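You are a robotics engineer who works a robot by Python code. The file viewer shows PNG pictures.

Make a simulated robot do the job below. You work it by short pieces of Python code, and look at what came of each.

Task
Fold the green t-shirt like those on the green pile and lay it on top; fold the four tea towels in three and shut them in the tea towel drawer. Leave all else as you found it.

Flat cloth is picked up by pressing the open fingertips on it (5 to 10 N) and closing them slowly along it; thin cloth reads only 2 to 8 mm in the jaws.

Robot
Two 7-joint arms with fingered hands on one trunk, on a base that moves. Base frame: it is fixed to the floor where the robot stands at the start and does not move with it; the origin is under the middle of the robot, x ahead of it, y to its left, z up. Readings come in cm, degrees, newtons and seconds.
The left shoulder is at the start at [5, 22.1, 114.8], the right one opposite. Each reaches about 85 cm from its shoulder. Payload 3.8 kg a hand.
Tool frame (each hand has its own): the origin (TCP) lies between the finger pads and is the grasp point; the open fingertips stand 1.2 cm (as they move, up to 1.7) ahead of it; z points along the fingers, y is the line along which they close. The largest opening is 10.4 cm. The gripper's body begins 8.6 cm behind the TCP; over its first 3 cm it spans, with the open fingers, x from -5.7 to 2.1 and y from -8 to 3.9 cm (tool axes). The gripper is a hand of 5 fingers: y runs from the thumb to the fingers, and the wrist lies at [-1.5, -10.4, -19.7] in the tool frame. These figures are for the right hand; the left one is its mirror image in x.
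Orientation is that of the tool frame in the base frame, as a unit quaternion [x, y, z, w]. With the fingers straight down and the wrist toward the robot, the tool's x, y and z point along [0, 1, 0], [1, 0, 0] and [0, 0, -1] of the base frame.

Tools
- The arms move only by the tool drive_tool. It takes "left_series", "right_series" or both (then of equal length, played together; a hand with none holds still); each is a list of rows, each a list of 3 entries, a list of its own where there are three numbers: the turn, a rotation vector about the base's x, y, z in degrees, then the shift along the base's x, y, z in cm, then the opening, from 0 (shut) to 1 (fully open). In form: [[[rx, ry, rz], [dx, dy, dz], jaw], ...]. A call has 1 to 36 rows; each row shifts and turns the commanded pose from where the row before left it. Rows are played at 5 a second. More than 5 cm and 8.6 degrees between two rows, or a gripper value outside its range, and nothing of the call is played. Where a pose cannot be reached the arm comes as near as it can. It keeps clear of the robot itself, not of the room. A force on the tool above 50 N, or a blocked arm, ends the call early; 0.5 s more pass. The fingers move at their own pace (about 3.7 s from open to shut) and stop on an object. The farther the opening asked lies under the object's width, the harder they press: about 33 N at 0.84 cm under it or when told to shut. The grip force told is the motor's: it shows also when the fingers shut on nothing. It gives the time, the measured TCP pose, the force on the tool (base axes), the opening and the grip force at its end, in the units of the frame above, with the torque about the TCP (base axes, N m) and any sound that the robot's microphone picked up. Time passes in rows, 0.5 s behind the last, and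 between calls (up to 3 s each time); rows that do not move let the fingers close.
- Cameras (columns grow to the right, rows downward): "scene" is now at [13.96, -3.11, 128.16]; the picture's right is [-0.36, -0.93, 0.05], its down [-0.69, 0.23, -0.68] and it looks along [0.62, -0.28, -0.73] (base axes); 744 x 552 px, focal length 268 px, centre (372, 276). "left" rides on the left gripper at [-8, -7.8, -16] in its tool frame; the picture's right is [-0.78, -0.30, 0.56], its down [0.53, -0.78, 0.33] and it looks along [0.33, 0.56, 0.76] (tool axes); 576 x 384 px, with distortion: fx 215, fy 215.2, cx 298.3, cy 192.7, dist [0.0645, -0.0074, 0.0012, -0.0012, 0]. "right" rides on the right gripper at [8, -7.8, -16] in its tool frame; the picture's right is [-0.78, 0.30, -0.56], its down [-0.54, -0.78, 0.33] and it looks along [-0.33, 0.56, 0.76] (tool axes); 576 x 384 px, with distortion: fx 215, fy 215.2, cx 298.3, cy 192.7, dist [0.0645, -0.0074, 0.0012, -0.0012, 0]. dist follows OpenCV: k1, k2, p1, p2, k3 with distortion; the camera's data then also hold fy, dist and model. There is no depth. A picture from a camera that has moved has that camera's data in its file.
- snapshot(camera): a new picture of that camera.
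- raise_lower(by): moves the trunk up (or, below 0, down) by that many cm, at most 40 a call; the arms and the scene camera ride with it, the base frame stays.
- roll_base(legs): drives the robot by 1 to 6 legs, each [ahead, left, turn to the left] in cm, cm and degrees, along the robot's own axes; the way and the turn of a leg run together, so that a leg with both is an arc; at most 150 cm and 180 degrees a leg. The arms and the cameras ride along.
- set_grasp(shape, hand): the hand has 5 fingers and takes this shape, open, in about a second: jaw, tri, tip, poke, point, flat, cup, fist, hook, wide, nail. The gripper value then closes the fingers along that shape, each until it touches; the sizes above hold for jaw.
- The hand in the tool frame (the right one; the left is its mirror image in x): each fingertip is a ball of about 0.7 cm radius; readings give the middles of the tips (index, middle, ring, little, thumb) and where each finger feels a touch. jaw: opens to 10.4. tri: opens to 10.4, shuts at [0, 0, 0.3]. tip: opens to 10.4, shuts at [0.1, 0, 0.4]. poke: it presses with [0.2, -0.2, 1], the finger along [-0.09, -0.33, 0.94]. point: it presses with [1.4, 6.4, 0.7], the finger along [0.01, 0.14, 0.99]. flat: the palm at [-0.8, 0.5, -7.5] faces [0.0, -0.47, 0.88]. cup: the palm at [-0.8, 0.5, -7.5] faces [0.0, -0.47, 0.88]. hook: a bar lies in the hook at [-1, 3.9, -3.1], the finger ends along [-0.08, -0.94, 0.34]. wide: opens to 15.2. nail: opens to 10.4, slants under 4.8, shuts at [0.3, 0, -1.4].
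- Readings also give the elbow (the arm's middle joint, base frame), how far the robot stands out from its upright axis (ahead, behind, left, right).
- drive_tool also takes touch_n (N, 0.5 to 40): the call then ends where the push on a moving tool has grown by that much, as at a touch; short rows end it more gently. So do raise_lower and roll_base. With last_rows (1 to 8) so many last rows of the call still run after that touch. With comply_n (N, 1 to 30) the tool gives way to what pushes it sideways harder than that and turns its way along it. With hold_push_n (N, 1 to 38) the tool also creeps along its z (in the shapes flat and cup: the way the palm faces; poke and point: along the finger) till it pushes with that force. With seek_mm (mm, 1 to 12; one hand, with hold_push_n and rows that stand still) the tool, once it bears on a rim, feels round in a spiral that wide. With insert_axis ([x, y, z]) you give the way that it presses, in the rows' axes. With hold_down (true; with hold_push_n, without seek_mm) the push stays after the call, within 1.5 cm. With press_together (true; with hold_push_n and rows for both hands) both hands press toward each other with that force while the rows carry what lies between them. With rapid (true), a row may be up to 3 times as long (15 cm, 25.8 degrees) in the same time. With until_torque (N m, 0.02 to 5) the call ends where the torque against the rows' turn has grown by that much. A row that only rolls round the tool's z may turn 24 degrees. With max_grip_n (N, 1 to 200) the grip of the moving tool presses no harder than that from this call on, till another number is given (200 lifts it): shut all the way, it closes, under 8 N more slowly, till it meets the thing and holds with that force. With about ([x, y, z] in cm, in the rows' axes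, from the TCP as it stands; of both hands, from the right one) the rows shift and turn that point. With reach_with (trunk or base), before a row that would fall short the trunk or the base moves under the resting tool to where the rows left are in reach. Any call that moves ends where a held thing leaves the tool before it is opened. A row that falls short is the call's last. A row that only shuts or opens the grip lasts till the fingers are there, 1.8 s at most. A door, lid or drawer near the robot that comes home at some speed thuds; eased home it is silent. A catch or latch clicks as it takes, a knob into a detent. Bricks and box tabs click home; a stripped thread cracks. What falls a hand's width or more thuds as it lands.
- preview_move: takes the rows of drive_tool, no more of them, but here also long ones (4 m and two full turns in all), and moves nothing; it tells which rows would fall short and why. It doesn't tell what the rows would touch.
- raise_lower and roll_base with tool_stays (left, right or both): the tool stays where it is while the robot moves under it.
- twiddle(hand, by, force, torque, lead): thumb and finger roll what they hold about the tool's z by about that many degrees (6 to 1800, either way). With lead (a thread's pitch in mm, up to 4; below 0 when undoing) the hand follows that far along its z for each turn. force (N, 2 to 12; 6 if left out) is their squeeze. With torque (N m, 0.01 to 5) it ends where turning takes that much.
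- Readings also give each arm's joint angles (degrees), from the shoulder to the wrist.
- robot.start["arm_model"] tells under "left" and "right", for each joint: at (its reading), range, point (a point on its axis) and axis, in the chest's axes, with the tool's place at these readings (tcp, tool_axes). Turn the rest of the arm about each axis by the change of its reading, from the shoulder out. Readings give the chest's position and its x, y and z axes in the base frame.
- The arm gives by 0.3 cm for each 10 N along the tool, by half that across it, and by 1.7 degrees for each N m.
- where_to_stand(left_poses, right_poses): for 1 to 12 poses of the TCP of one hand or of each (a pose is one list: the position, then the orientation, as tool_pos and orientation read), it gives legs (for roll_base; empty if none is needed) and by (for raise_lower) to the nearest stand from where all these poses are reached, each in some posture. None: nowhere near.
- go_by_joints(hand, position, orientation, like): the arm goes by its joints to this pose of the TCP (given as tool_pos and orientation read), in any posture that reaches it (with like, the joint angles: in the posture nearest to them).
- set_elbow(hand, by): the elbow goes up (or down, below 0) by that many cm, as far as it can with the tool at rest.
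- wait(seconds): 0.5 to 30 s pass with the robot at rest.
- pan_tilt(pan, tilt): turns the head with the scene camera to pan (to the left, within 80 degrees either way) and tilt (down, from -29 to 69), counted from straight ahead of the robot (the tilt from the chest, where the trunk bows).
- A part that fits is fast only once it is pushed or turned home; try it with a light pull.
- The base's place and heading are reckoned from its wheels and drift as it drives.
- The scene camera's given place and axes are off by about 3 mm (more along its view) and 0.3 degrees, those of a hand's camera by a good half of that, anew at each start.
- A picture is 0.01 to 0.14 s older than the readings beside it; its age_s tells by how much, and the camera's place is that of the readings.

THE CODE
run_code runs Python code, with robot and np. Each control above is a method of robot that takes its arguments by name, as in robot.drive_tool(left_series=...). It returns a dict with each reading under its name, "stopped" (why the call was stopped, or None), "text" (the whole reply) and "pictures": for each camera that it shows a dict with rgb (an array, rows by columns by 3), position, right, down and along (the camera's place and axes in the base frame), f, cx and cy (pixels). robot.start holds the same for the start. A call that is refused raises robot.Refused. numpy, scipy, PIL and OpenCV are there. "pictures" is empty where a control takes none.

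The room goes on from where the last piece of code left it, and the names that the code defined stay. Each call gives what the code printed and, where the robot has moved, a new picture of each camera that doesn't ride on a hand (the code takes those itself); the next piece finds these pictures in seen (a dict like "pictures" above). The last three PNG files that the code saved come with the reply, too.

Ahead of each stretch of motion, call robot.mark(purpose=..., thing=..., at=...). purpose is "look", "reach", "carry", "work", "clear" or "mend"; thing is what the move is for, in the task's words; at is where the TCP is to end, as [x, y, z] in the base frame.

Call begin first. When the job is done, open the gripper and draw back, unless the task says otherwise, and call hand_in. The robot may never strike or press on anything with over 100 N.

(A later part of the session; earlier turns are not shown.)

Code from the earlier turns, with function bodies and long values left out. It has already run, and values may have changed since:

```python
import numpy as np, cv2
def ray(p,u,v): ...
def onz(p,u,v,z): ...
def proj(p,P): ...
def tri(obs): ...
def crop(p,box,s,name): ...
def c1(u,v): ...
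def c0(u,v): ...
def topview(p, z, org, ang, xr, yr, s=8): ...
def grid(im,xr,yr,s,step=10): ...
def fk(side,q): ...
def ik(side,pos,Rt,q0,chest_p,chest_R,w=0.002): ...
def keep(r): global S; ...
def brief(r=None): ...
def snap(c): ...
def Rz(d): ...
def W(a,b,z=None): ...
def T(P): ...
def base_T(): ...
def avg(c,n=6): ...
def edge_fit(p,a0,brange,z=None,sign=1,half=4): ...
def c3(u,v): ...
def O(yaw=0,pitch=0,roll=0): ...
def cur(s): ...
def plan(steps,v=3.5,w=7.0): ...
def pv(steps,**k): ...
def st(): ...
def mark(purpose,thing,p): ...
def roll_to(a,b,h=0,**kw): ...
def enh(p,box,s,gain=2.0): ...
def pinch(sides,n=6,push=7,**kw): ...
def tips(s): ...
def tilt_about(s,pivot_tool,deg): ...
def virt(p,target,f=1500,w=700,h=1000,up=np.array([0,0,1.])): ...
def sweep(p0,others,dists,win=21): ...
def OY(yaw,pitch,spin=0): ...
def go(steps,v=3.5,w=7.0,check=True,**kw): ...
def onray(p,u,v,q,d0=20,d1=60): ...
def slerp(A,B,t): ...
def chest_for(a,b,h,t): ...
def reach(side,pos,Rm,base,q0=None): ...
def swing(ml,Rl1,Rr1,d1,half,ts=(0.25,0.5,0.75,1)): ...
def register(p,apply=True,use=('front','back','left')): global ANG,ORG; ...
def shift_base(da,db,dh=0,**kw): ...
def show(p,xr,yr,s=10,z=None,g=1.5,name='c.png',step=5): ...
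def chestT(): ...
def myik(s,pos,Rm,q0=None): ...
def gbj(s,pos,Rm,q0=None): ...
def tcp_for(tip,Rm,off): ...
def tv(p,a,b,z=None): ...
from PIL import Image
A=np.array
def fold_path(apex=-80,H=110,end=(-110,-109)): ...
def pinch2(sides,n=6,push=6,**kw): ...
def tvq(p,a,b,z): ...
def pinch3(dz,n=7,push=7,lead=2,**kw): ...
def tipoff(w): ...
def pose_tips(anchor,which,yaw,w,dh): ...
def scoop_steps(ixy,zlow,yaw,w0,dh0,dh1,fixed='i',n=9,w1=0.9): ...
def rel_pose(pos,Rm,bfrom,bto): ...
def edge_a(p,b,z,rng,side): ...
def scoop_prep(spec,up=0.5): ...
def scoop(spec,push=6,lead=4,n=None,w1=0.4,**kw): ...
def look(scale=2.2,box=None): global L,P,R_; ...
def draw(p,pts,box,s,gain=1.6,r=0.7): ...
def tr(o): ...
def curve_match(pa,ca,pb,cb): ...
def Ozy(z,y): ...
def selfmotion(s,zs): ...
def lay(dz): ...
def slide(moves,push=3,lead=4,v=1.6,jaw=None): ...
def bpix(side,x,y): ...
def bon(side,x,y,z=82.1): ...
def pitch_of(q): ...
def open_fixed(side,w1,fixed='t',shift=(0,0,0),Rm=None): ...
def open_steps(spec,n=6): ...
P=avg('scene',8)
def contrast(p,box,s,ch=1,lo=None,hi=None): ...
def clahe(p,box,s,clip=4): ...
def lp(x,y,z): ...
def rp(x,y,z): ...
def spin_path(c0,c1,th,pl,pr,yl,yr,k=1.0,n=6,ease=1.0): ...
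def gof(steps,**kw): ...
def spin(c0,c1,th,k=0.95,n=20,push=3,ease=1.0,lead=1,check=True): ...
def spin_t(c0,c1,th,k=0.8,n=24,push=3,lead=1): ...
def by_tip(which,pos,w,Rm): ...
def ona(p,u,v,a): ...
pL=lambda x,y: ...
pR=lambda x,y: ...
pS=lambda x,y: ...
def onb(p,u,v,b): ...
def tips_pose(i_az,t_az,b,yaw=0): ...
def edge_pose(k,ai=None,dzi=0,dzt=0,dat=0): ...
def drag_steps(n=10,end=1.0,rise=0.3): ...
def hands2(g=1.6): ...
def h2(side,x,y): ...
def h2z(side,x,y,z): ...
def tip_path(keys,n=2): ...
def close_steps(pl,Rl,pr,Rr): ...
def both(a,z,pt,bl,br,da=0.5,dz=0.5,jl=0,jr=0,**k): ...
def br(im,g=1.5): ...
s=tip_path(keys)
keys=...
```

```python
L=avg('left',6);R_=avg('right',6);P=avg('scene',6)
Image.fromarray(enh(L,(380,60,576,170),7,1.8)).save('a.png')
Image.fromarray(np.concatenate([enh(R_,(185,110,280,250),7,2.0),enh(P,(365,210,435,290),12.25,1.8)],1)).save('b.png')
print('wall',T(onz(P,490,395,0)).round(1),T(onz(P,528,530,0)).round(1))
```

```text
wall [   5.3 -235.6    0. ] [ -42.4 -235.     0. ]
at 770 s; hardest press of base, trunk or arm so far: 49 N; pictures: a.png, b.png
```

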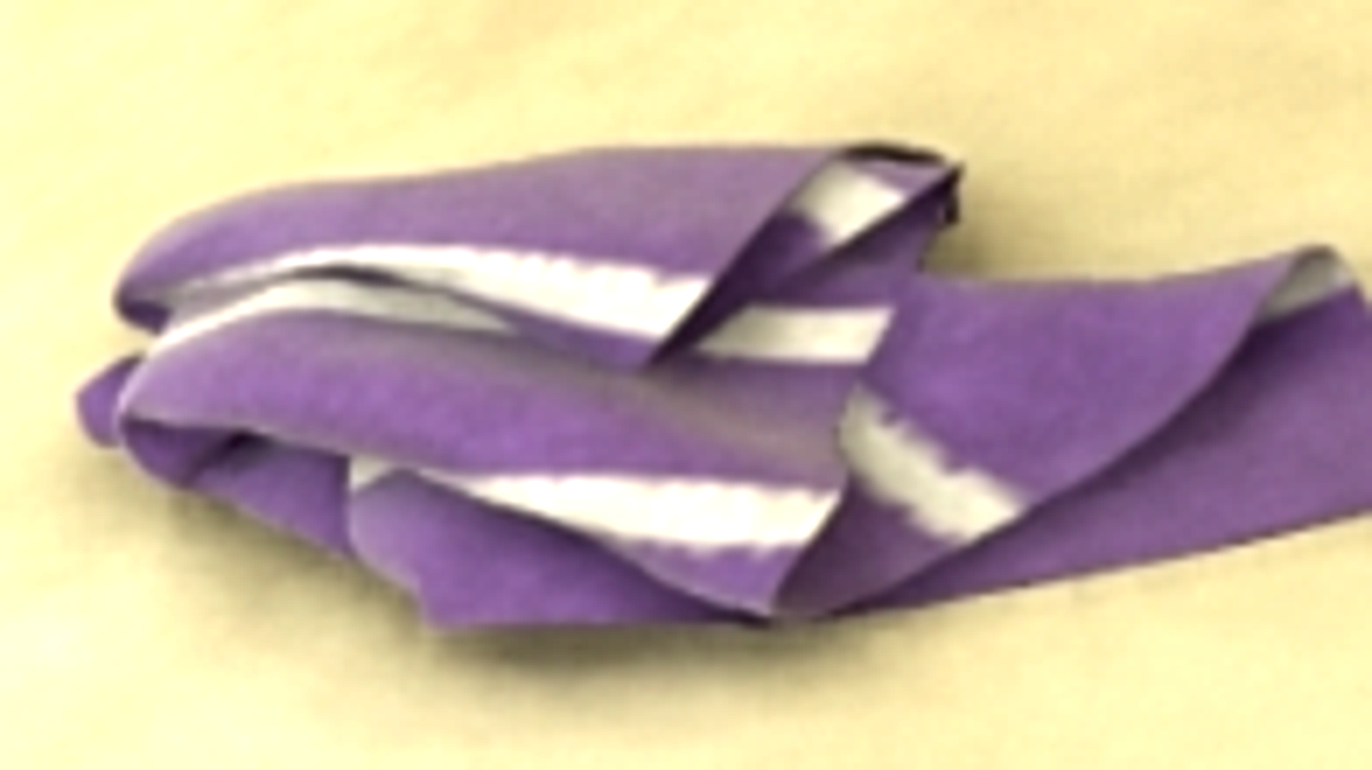

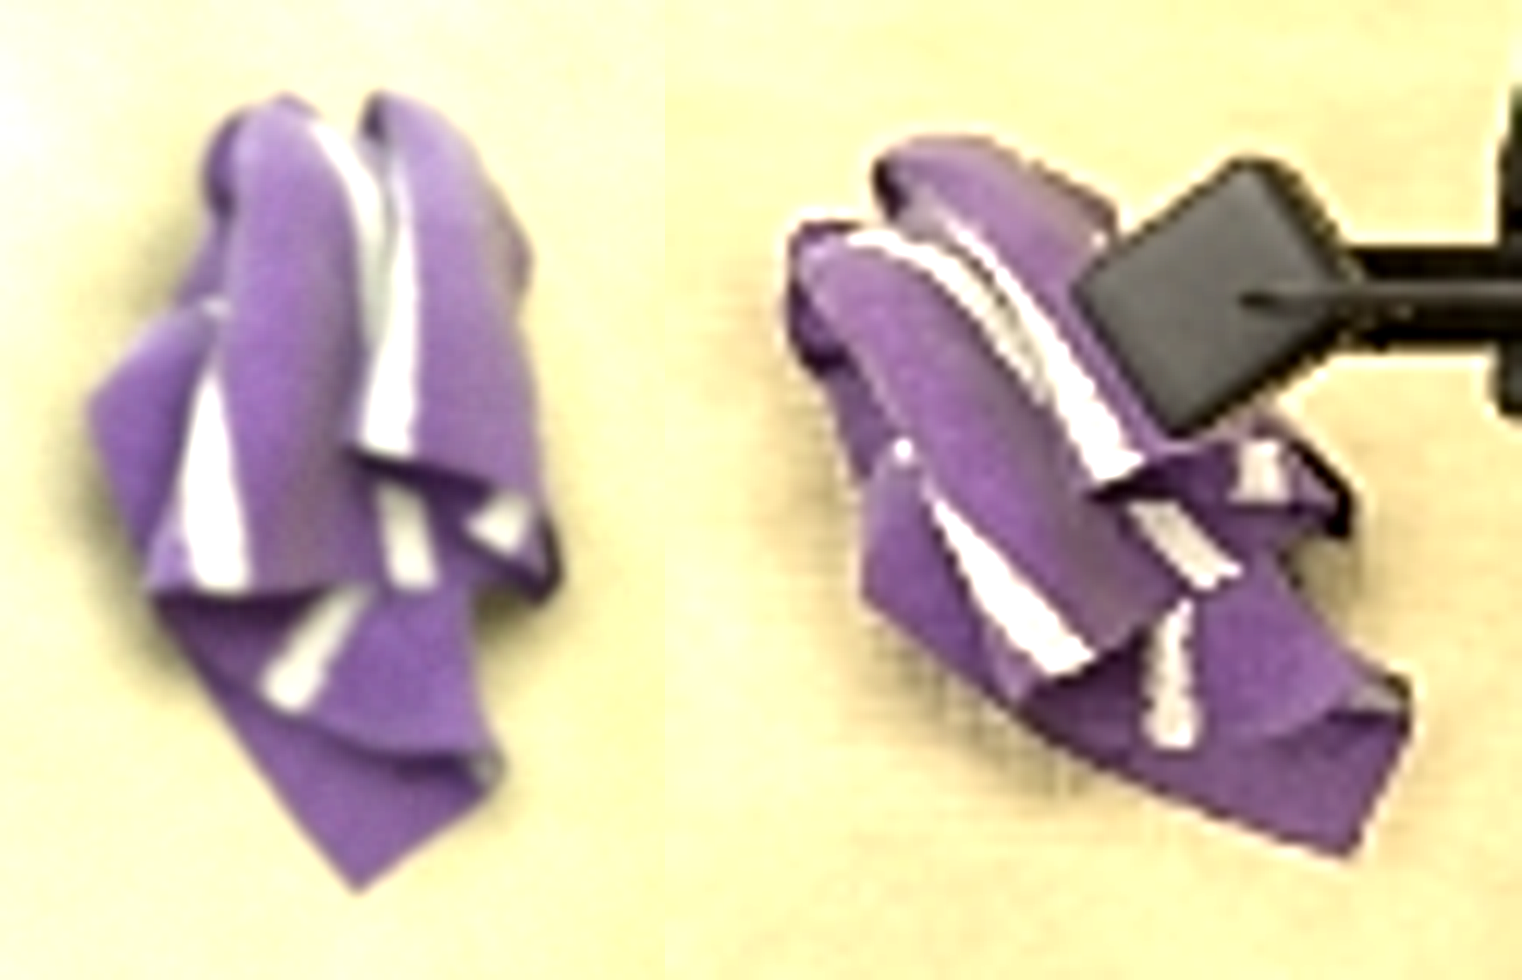

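```python
def rb(x,y): return (R_,185+x/7,110+y/7)
def pb(x,y): return (P,365+(x-665)/12.25,210+y/12.25)
def lb(x,y): return (L,380+x/7,60+y/7)
print('C1',T(onz(*rb(358,893),81.9)).round(1),T(onz(*pb(1352,858),81.9)).round(1),tr([rb(358,893),pb(1352,858)]))
print('long edge fold',T(onz(*rb(497,792),81.9)).round(1),tr([rb(492,755),pb(1405,690),lb(1320,247)]))
print('flap edge',tr([rb(280,705),pb(1170,745),lb(995,525)]), tr([rb(92,410),pb(868,598),lb(430,628)]))
print('short edge',T(onz(*rb(250,750),81.9)).round(1))
print('R table edge top',[h2z('r',*p,81.5) for p in ((860,197),(1100,303),(1300,395),(1408,440))])
print('R table edge bot',[h2z('r',*p,79.0) for p in ((860,228),(1100,325),(1300,408),(1390,447))])
```

```text
C1 [   7.1 -191.1   81.9] [   6.  -191.2   81.9] (array([   9.7, -192.1,   77.9]), 0.05)
long edge fold [  11.4 -193.3   81.9] (array([  11.8, -193. ,   81.9]), 0.53)
flap edge (array([  10.8, -187.8,   80.8]), 0.39) (array([  14.8, -180.7,   81.7]), 0.47)
short edge [   9.  -187.6   81.9]
R table edge top [array([   1.6, -168.5,   81.5]), array([   1.4, -179.1,   81.5]), array([   1.2, -192. ,   81.5]), array([   1.5, -201. ,   81.5])]
R table edge bot [array([   1.3, -168.5,   79. ]), array([   1.3, -179.5,   79. ]), array([   1.4, -193. ,   79. ]), array([   1.6, -201. ,   79. ])]
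at 770 s; hardest press of base, trunk or arm so far: 49 N; pictures: none, as the robot has not moved
```

```python
print(T(onz(*rb(400,755),82.5)).round(1))
E={'r':dict(ae=0.95,zt=81.65,ai=9.7,b=-190.3)}
for p in (edge_pose('r'),edge_pose('r',ai=2.0,dzt=0.3)): print(p[0].round(1),round(p[2]*10.4,1),reach('right',p[0],p[1],(-54,-178.3,0,6),S['right_joint angles']))
mark('reach','purple tea towel',(4.8,-190.3,82.3))
r=go([dict(r=edge_pose('r',dzi=7,dzt=7,dat=-0.2),v=3.0),dict(r=edge_pose('r',dzi=1.6,dzt=1.5),v=2.0)]); st(); print(tips('right')[[0,4]].round(1))
look(1.5); Image.fromarray(enh(R_,(190,110,370,290),5,1.8)).save('a.png')
```

```text
[  10.4 -190.5   82.5]
[   4.7 -190.3   82. ] 8.5 ([22, 12, -26, 92, -4, -59, 31], np.float64(0.0), [-39.0, -205.0, 94.0], [-10.0, -192.0, 99.0])
[   0.8 -190.3   82. ] 1.2 ([3, 17, -29, 100, -56, -31, 73], np.float64(0.0), [-49.0, -208.0, 93.0], [-20.0, -192.0, 90.0])
t 771.6 stopped: None base [ -54.  -178.3   -0. ] chest [ -54.7 -178.2  121.3] pitch 4.5 trunk [-28.5, 17.2]
  left [  -0.2 -163.8   98. ] y [0.96 0.01 0.26] z [ 0.26  0.   -0.97] F [ 0.3 -0.2 -0.5] w 4.63 g 0.1 q [24, 18, -21, 120, 3, -84, 27] elb [ -39. -148.   96.]
  right [   4.7 -190.3   83.5] y [0.97 0.   0.22] z [ 0.22 -0.   -0.97] F [-1.4  0.7 -0.7] w 8.13 g 0.0 q [22, 13, -25, 95, -4, -60, 30] elb [ -39. -206.   94.]
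   right joints allow a turn about the tool's z of [80.0, -140.0]
   hardest press of base, trunk or arm so far 49 N
   stops so far 1
[[ 9.400e+00 -1.904e+02  8.430e+01]
 [-1.000e-01 -1.904e+02  8.210e+01]]
at 772 s; hardest press of base, trunk or arm so far: 49 N; pictures: scene, b.png, a.png
```

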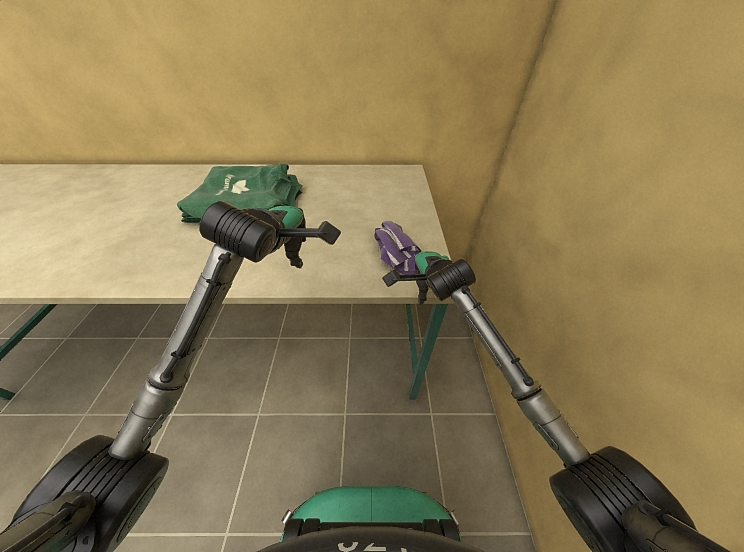

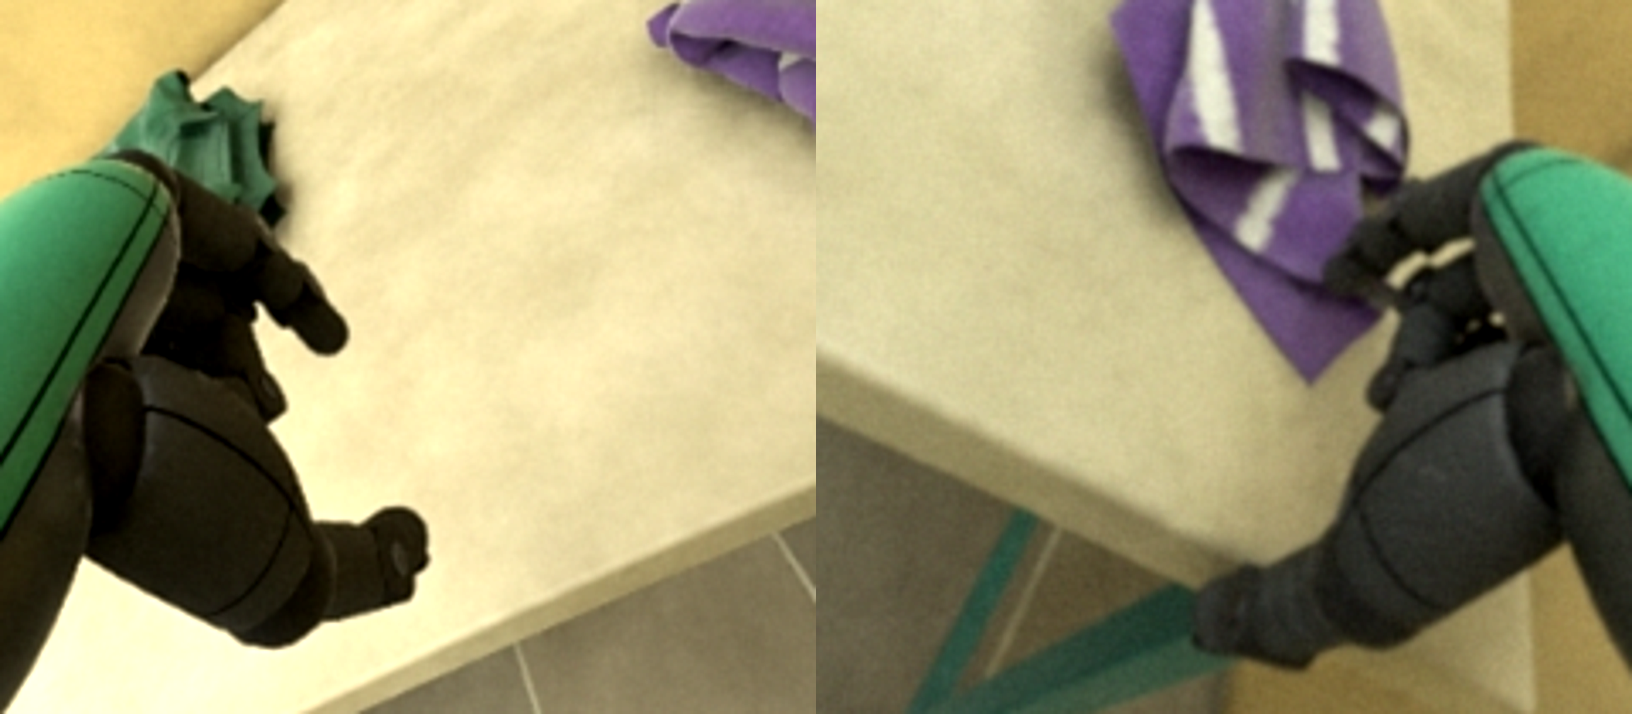

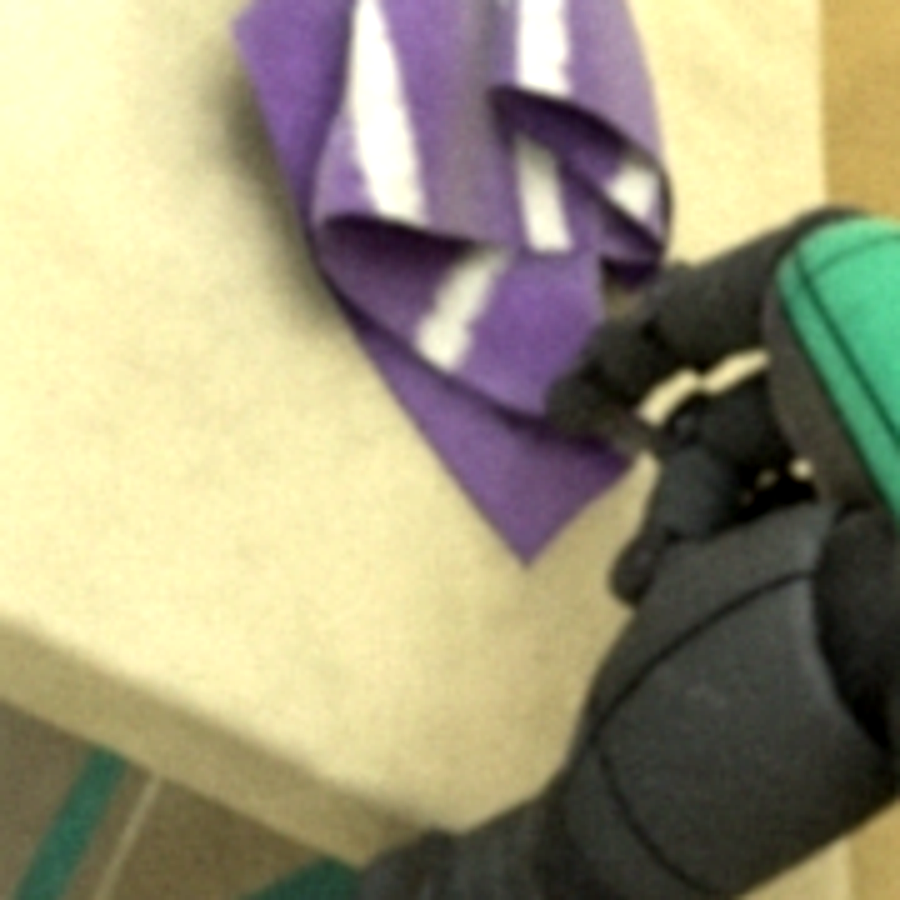

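```python
np.set_printoptions(suppress=True)
def ra(x,y): return (R_,190+x/5,110+y/5)
print('C1',T(onz(*ra(527,568),81.9)).round(1),'flap',T(onz(*ra(530,420),82.6)).round(1),'edge',T(onz(*ra(300,775),81.5)).round(1))
E={'r':dict(ae=0.95,zt=81.6,ai=9.2,b=-190.3)}
r=go([dict(r=edge_pose('r',dzi=0.6,dzt=0.6),n=2),dict(r=edge_pose('r',dzi=-0.1,dzt=-0.1),n=3)],touch_n=3); st(); print(tips('right')[[0,4]].round(1)); look(1.5); Image.fromarray(enh(R_,(190,110,370,290),5,1.8)).save('a.png')
```

```text
C1 [   7.  -191.2   81.9] flap [  10.1 -190.1   82.6] edge [   1.2 -188.2   81.5]
STOPPED stopped in row 5 (right hand): the force on the tool changed by as much as was asked; the commanded pose now lies on the row's line, as far along as the tool got
t 773.2 stopped: stopped in row 5 (right hand): the force on the tool changed by as much as was asked; the commanded pose now lies on the row's line, as far along as the tool got base [ -54.  -178.3   -0. ] chest [ -54.7 -178.2  121.3] pitch 4.5 trunk [-28.5, 17.2]
  left [  -0.2 -163.7   98. ] y [0.96 0.01 0.26] z [ 0.26  0.   -0.97] F [ 0.3 -0.1 -0.4] w 4.63 g 0.0 q [24, 18, -21, 120, 3, -84, 27] elb [ -39. -148.   96.]
  right [   4.4 -190.3   82.2] y [ 0.97 -0.    0.24] z [ 0.24  0.01 -0.97] F [-1.7  0.9  1.6] w 8.08 g 0.2 q [21, 13, -25, 94, -5, -58, 31] elb [ -40. -205.   94.]
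   right joints allow a turn about the tool's z of [70.0, -140.0]
   hardest press of base, trunk or arm so far 49 N
   stops so far 1
   stopped in row 5 (right hand) the force on the tool changed by as much as was asked; the commanded pose now lies on the row's line, as far along as the tool got
[[   9.  -190.3   83. ]
 [  -0.2 -190.2   80.8]]
at 773 s; hardest press of base, trunk or arm so far: 49 N; pictures: scene, b.png, a.png
```

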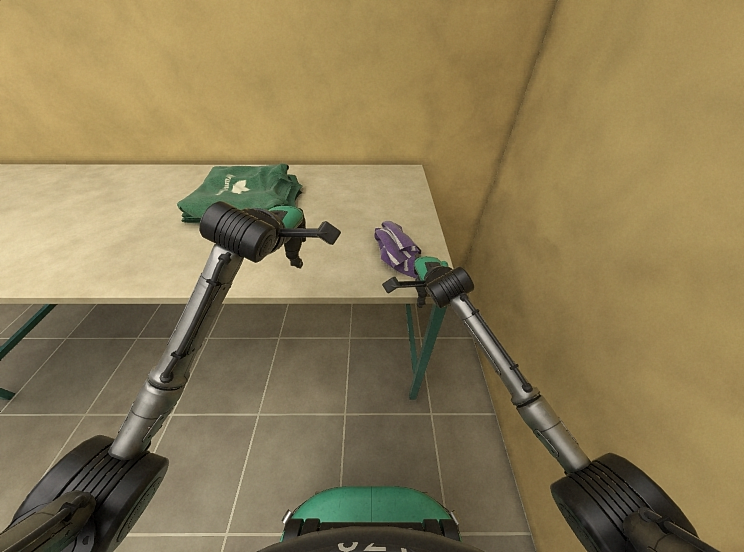

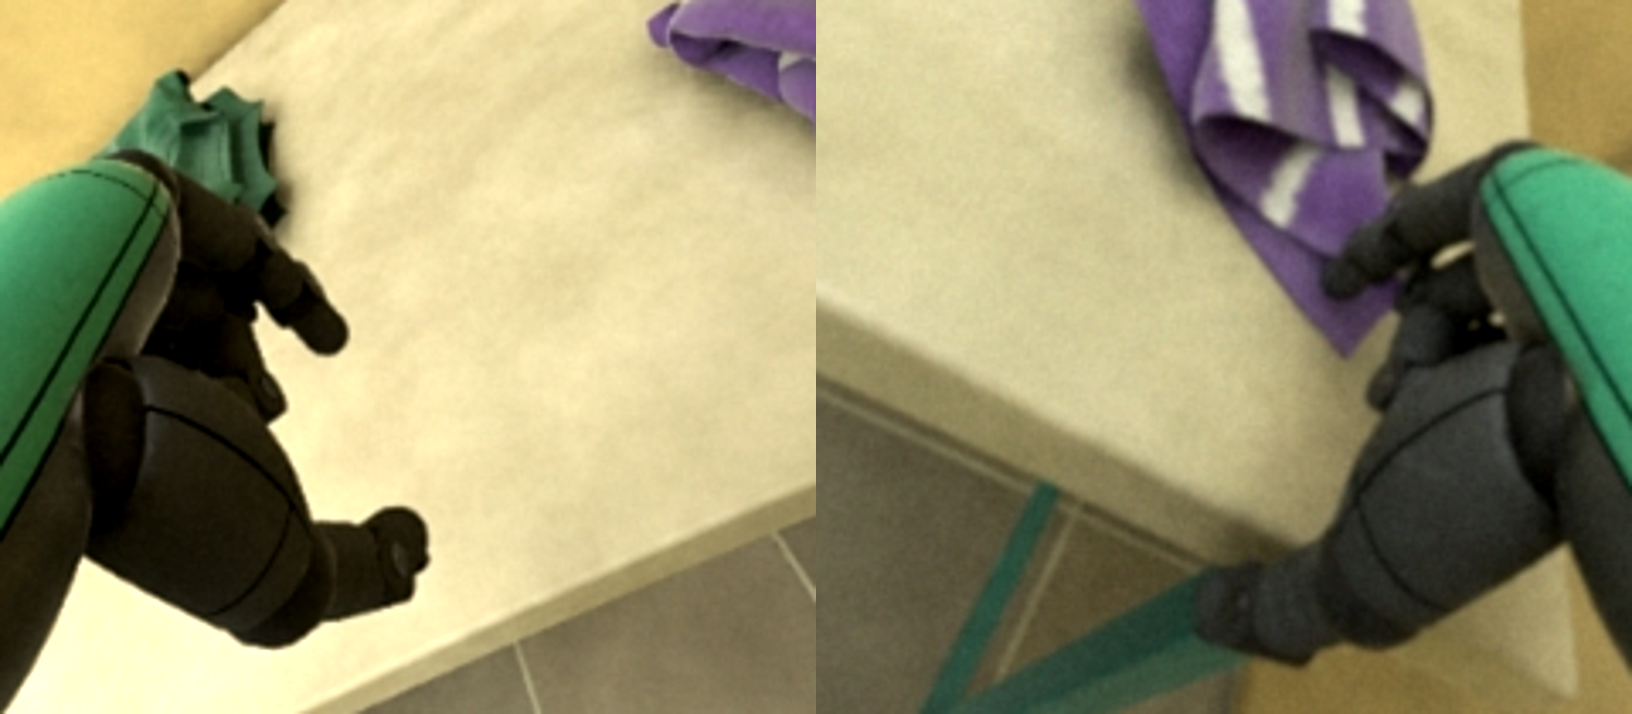

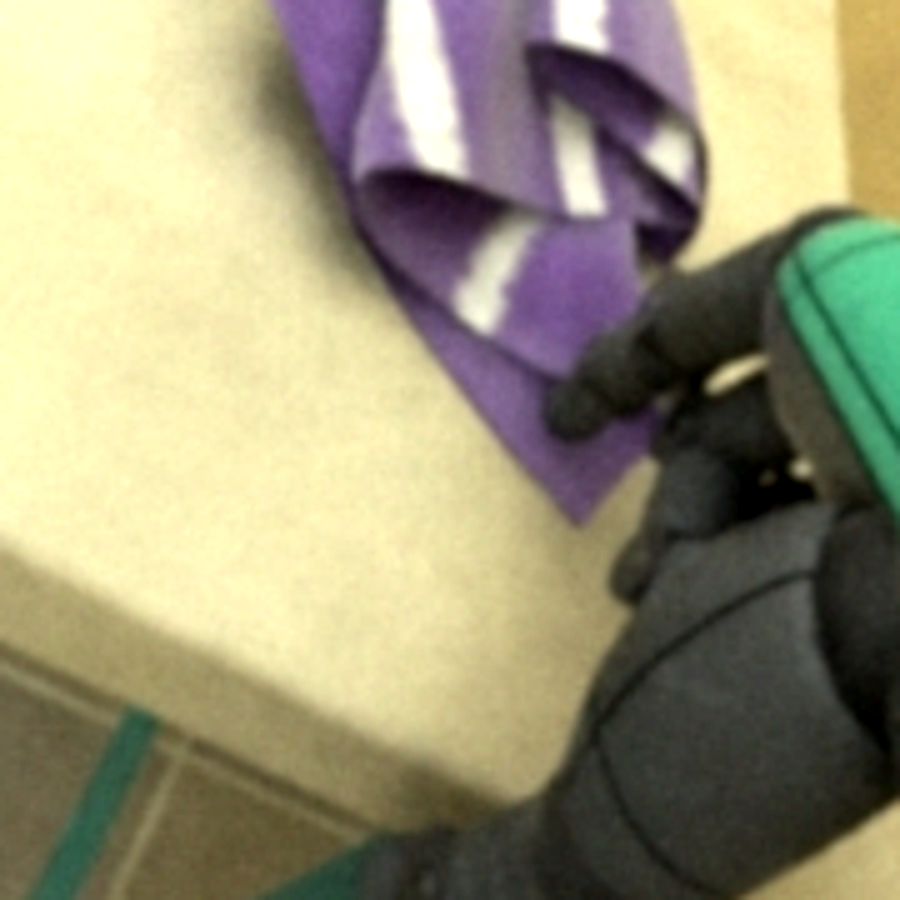

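```python
E={'r':dict(ae=0.85,zt=81.65,ai=9.0,b=-190.3)}
d=[dict(r=edge_pose('r'),n=1)]+drag_steps(n=14,end=1.1,rise=0.4)
r=go(d); st(); print(tips('right')[[0,4]].round(1)); look(1.5); Image.fromarray(enh(R_,(190,110,370,290),5,1.8)).save('a.png')
```

```text
t 776.9 stopped: None base [ -54.  -178.3   -0. ] chest [ -54.7 -178.2  121.3] pitch 4.5 trunk [-28.5, 17.2]
  left [  -0.2 -163.8   98. ] y [0.96 0.01 0.26] z [ 0.26  0.   -0.97] F [ 0.3  0.  -0.4] w 4.63 g 0.0 q [24, 18, -21, 120, 3, -84, 27] elb [ -39. -148.   96.]
  right [   0.7 -190.3   82.1] y [ 0.78 -0.    0.63] z [ 0.63 -0.   -0.78] F [-1.5  1.3  2.2] w 1.62 g 2.5 q [0, 11, -23, 101, -46, -30, 57] elb [ -50. -205.   92.]
   right joints allow a turn about the tool's z of [20.0, -100.0]
   hardest press of base, trunk or arm so far 49 N
   stops so far 1
[[   2.4 -190.3   82.9]
 [  -0.1 -190.4   81.1]]
at 777 s; hardest press of base, trunk or arm so far: 49 N; pictures: scene, b.png, a.png
```

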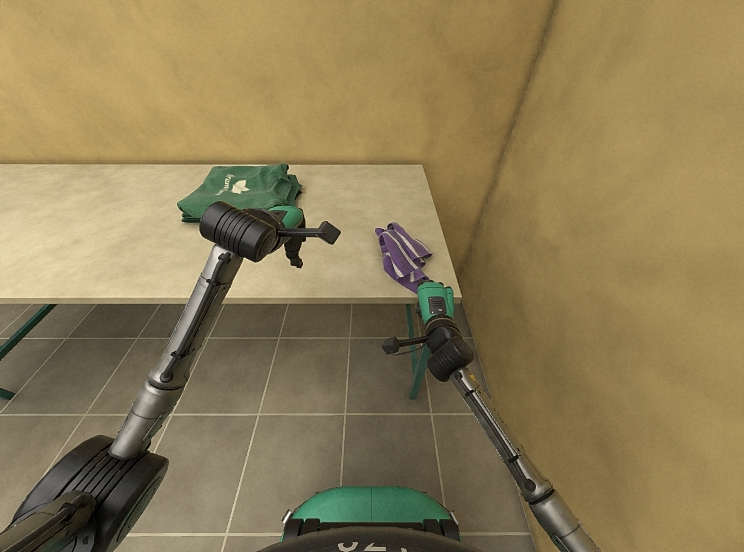

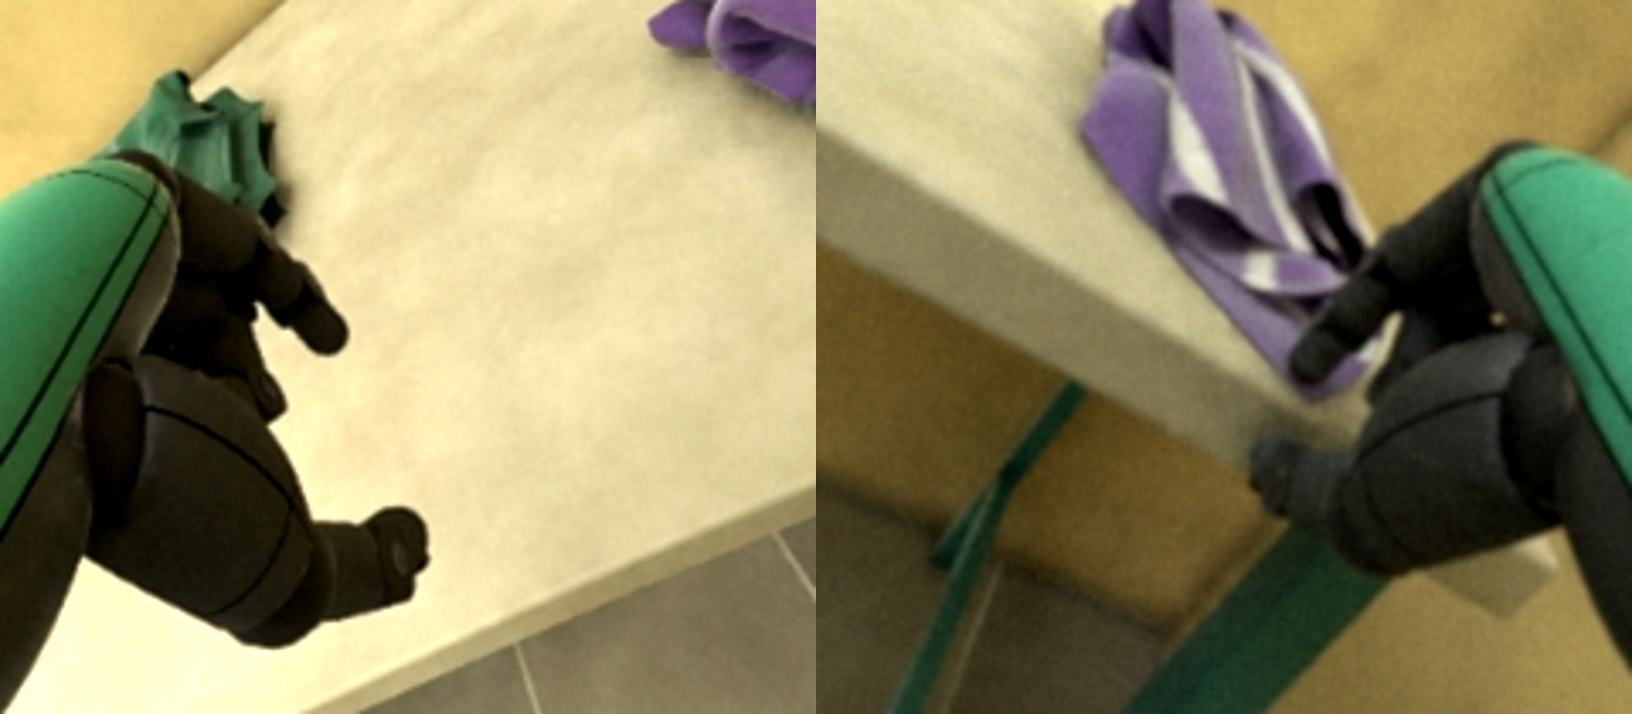

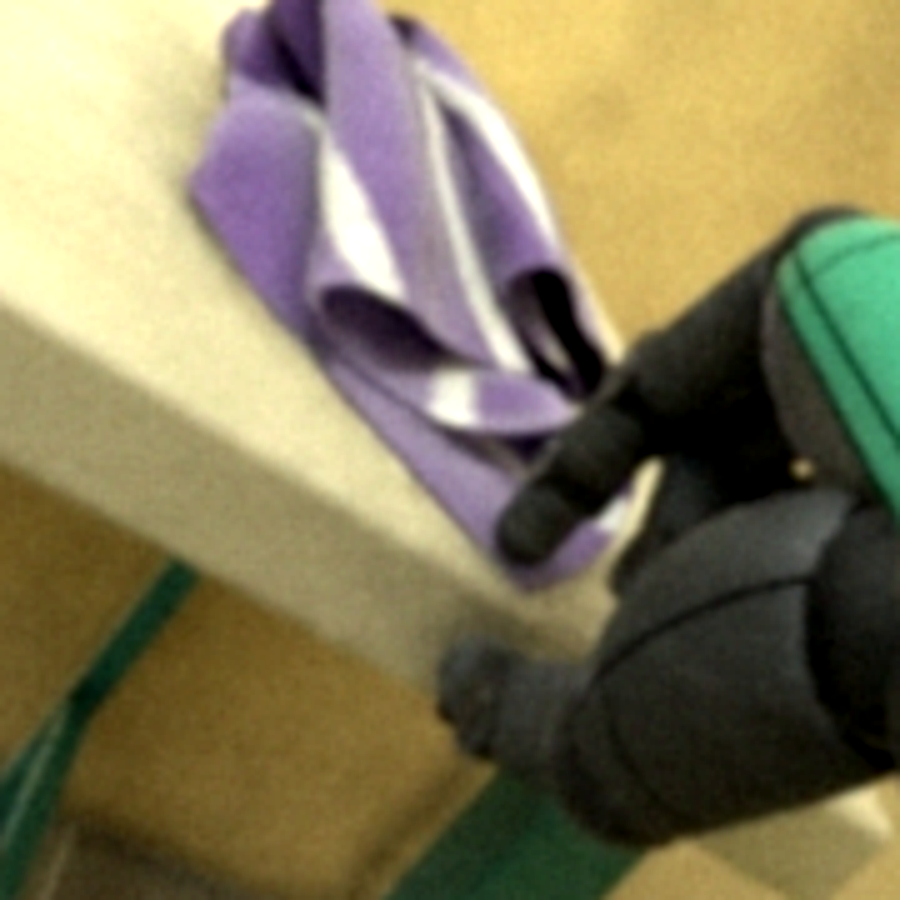

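```python
print('C1',T(onz(*ra(530,592),81.9)).round(1),'flap',[T(onz(*ra(500,435),z)).round(1) for z in (82.3,83.3)],'short',T(onz(*ra(420,490),81.9)).round(1),'long',T(onz(*ra(605,555),81.9)).round(1))
keys=[dict(r=((2.6,83.7),(-0.4,81.6),-190.2),n=1),dict(r=((4.3,83.5),(-0.3,81.2),-190.1),n=2),dict(r=((4.3,82.6),(-0.25,80.7),-190.1),n=2)]
r=go(tip_path(keys)); st(); print(tips('right')[[0,4]].round(1)); look(1.5); Image.fromarray(enh(R_,(190,110,370,290),5,1.8)).save('a.png')
```

```text
C1 [   2.2 -191.    81.9] flap [array([   8.4, -190.6,   82.3]), array([   5.1, -189.5,   83.3])] short [   3.6 -188.4   81.9] long [   6.4 -193.9   81.9]
t 778.5 stopped: None base [ -54.  -178.3   -0. ] chest [ -54.7 -178.1  121.3] pitch 4.5 trunk [-28.5, 17.2]
  left [  -0.2 -163.7   98. ] y [0.96 0.01 0.26] z [ 0.26  0.   -0.96] F [ 0.1  0.  -0.5] w 4.63 g 0.0 q [24, 18, -21, 120, 3, -84, 27] elb [ -39. -148.   96.]
  right [   1.8 -190.1   82.3] y [ 0.91 -0.    0.42] z [ 0.42 -0.   -0.91] F [-2.5  0.3  4.6] w 3.44 g 0.1 q [11, 16, -27, 101, -19, -48, 41] elb [ -45. -207.   93.]
   right joints allow a turn about the tool's z of [50.0, -240.0]
   hardest press of base, trunk or arm so far 49 N
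   stops so far 1
[[   4.3 -190.1   82.9]
 [  -0.3 -190.1   81. ]]
at 779 s; hardest press of base, trunk or arm so far: 49 N; pictures: scene, b.png, a.png
```

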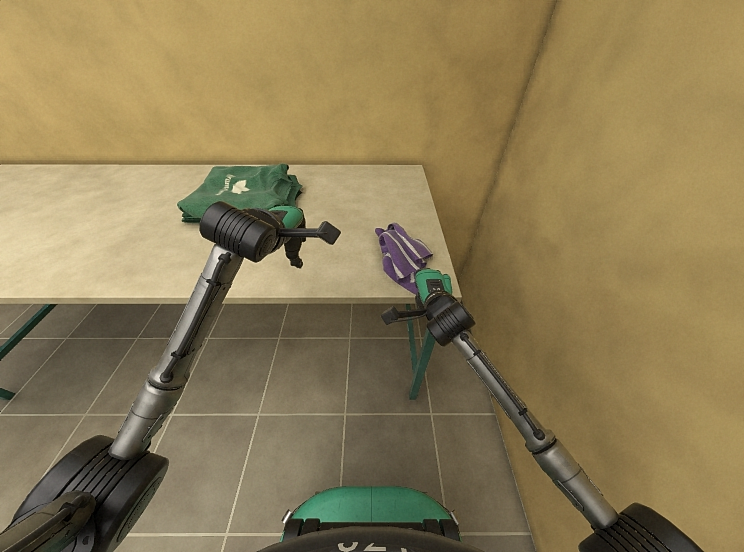

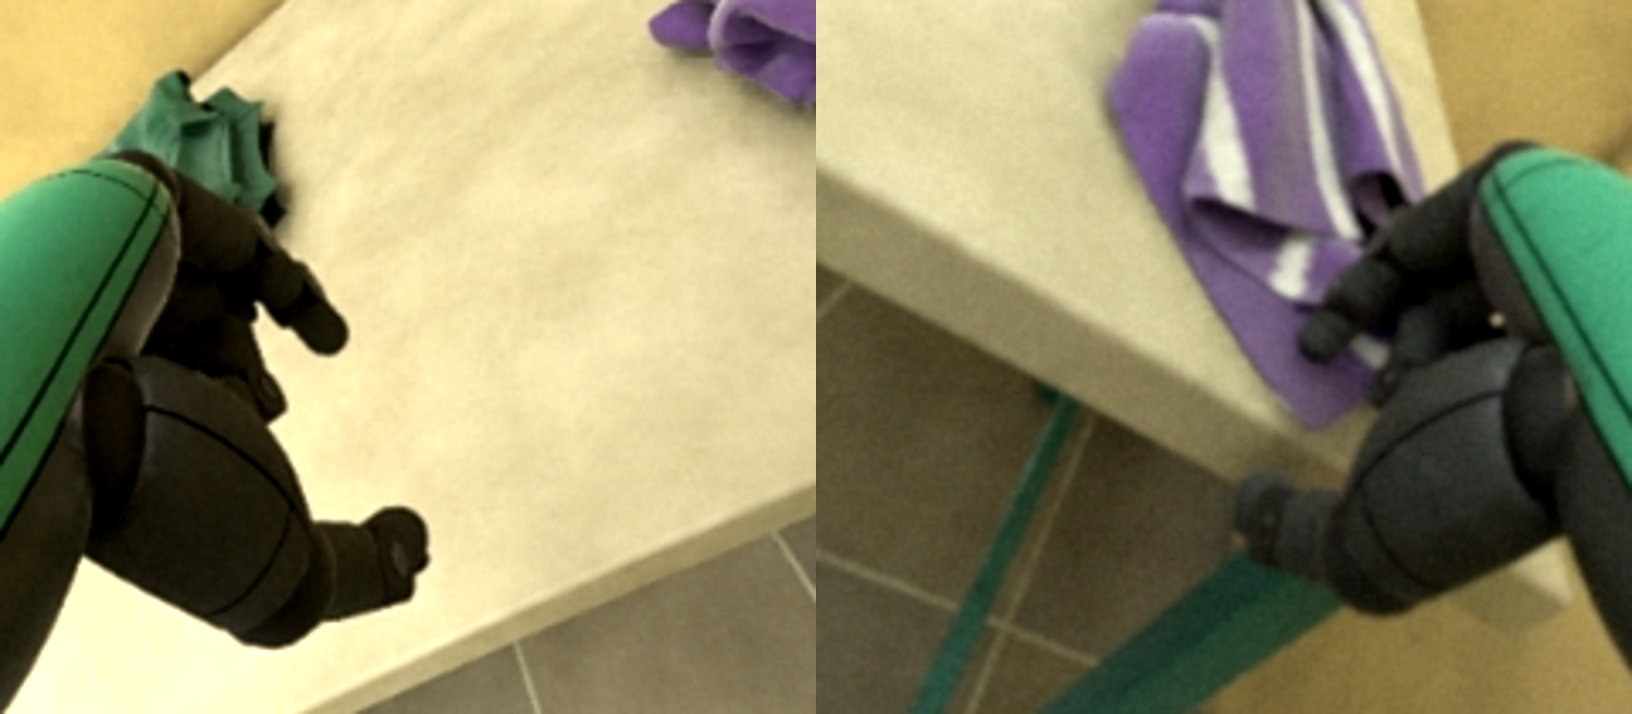

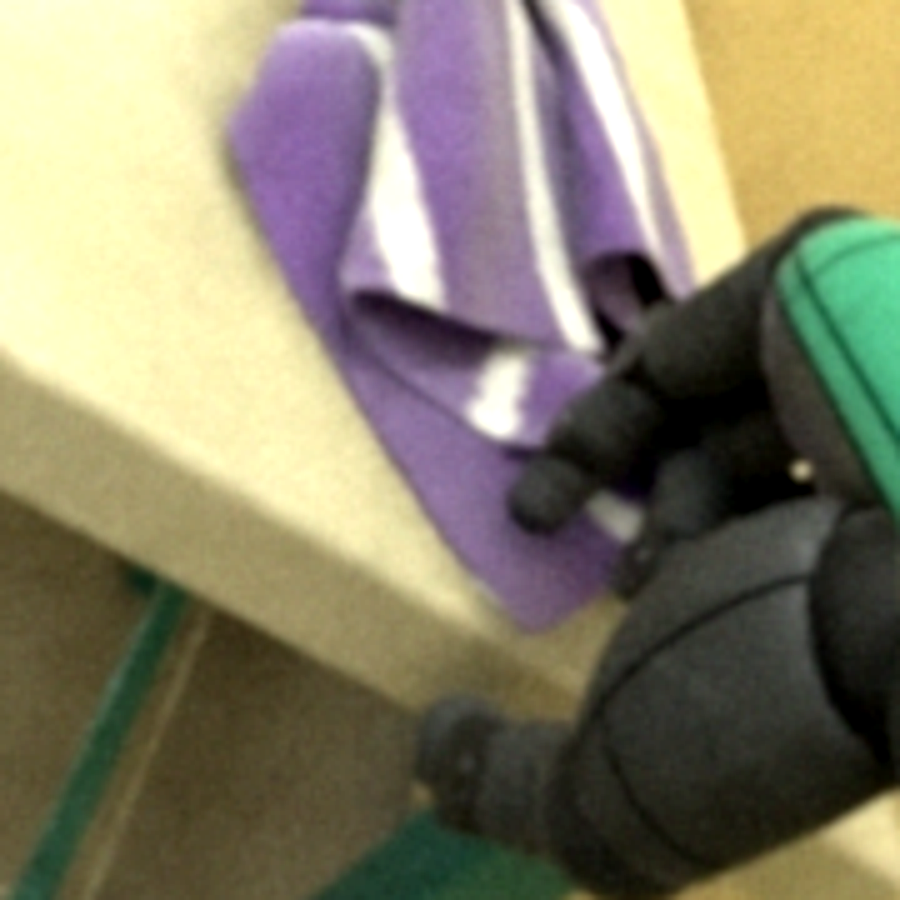

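```python
keys=[dict(r=((2.7,82.65),(-0.7,80.7),-190.1),n=3),dict(r=((1.3,82.65),(-0.9,81.0),-190.1),n=3)]
r=go(tip_path(keys)); st(); print(tips('right')[[0,4]].round(1)); look(1.5); Image.fromarray(enh(R_,(190,110,370,290),5,1.8)).save('a.png')
```

```text
t 780.2 stopped: None base [ -54.  -178.3   -0. ] chest [ -54.7 -178.1  121.4] pitch 4.5 trunk [-28.5, 17.2]
  left [  -0.2 -163.7   98.1] y [0.96 0.01 0.26] z [ 0.26  0.   -0.96] F [ 0.3 -0.1 -0.3] w 4.63 g 0.0 q [24, 18, -21, 120, 3, -84, 27] elb [ -39. -148.   96.]
  right [   0.2 -190.1   82.2] y [0.77 0.   0.64] z [ 0.64  0.   -0.77] F [1.6 0.7 8.8] w 1.67 g 24.9 q [0, 12, -24, 102, -48, -30, 60] elb [ -50. -205.   92.]
   right joints allow a turn about the tool's z of [20.0, -110.0]
   hardest press of base, trunk or arm so far 49 N
   stops so far 1
[[   1.2 -190.    82.8]
 [  -0.1 -189.9   82.1]]
at 781 s; hardest press of base, trunk or arm so far: 49 N; pictures: scene, b.png, a.png
```

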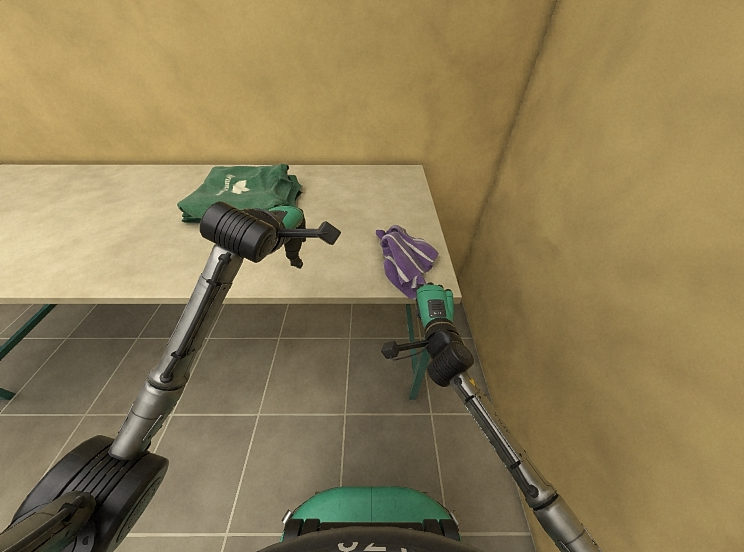

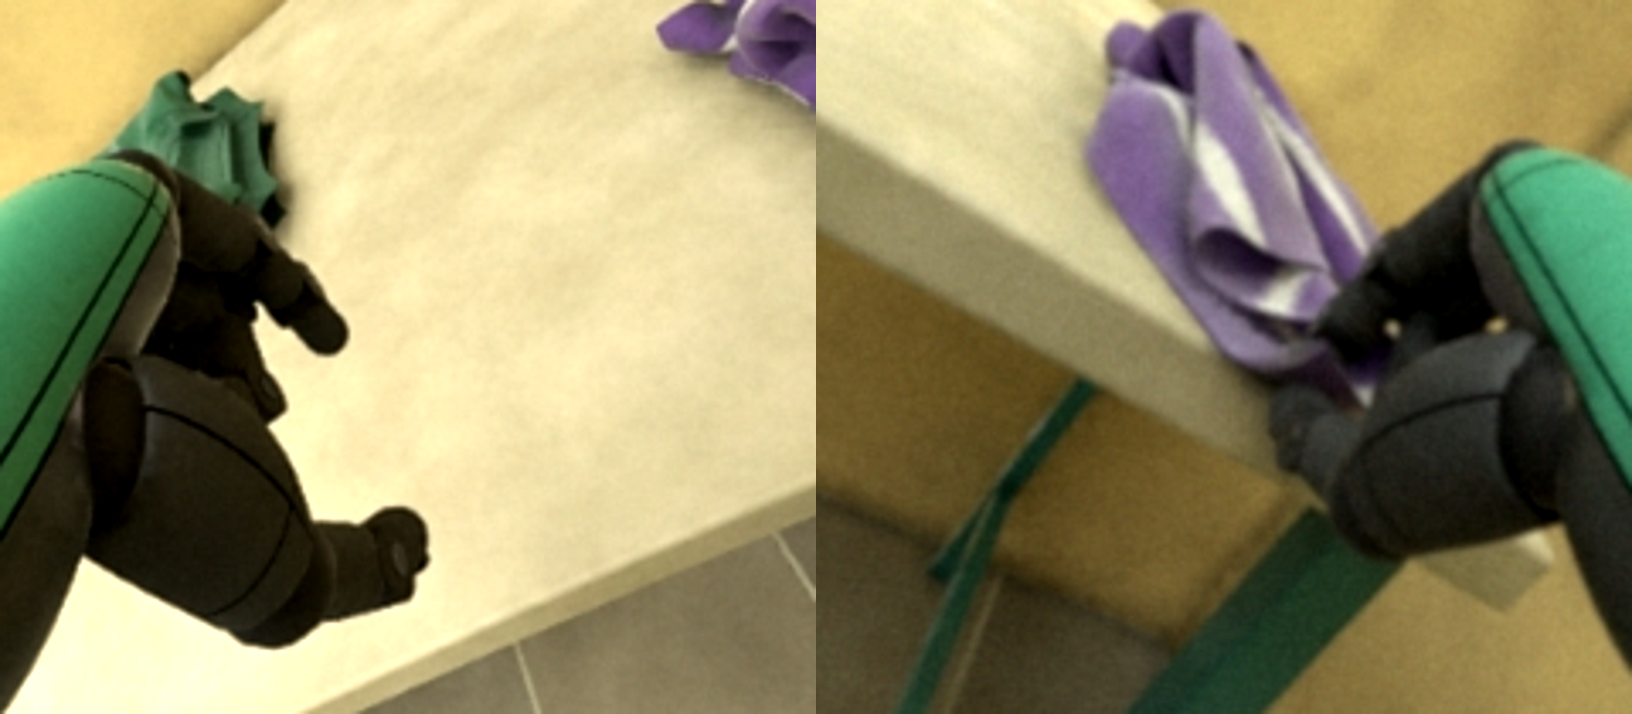

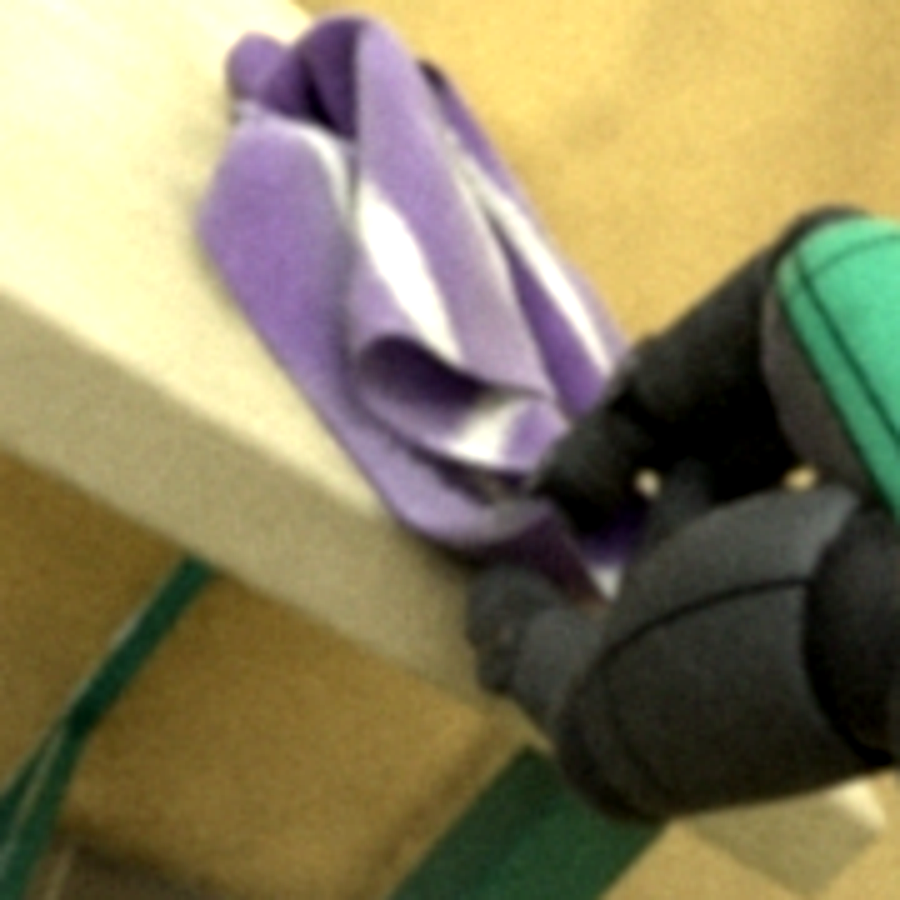

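```python
pr,Rr=cur('right')
steps=[dict(r=(pr+A([-0.1,0,0.15]),Rr,0.6/10.4),n=1),dict(r=(pr+A([-0.2,0,0.3]),Rr,0.0),n=1),dict(r=(pr+A([-0.2,0,0.4]),Rr,0.0),n=3)]
r=go(steps); st()
if not r['stopped']:
    mark('carry','purple tea towel',(3,-189,90))
    r=go([dict(r=(A([3,-189,90]),OY(0,38),0))],v=1.6); st()
look(1.5); Image.fromarray(enh(R_,(190,110,370,290),5,1.8)).save('a.png')
```

```text
t 782.6 stopped: None base [ -54.  -178.3   -0. ] chest [ -54.7 -178.1  121.4] pitch 4.5 trunk [-28.5, 17.2]
  left [  -0.2 -163.7   98. ] y [0.96 0.01 0.26] z [ 0.26  0.   -0.96] F [ 0.3  0.  -0.5] w 4.63 g 0.0 q [24, 18, -21, 120, 3, -84, 27] elb [ -39. -148.   96.]
  right [  -0.1 -190.    82.4] y [0.77 0.   0.64] z [ 0.64  0.   -0.77] F [-0.8  1.5  5.5] w 0.97 g 13.2 q [0, 13, -24, 103, -48, -30, 60] elb [ -51. -206.   92.]
   right joints allow a turn about the tool's z of [20.0, -110.0]
   hardest press of base, trunk or arm so far 49 N
   stops so far 1
t 784.4 stopped: None base [ -54.  -178.3   -0. ] chest [ -54.7 -178.2  121.3] pitch 4.5 trunk [-28.5, 17.2]
  left [  -0.2 -163.7   98. ] y [0.96 0.01 0.26] z [ 0.26  0.   -0.97] F [ 0.5 -0.1 -0.6] w 4.63 g 0.0 q [24, 18, -21, 120, 3, -84, 27] elb [ -39. -148.   96.]
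  right [   3.  -189.1   89.7] y [0.79 0.   0.61] z [ 0.61  0.   -0.79] F [-1.7  1.1 -0.8] w 0.66 g 27.2 q [10, 15, -27, 108, -30, -43, 46] elb [ -45. -207.   93.]
   right joints allow a turn about the tool's z of [40.0, -290.0]
   hardest press of base, trunk or arm so far 49 N
   stops so far 1
at 784 s; hardest press of base, trunk or arm so far: 49 N; pictures: scene, b.png, a.png
```

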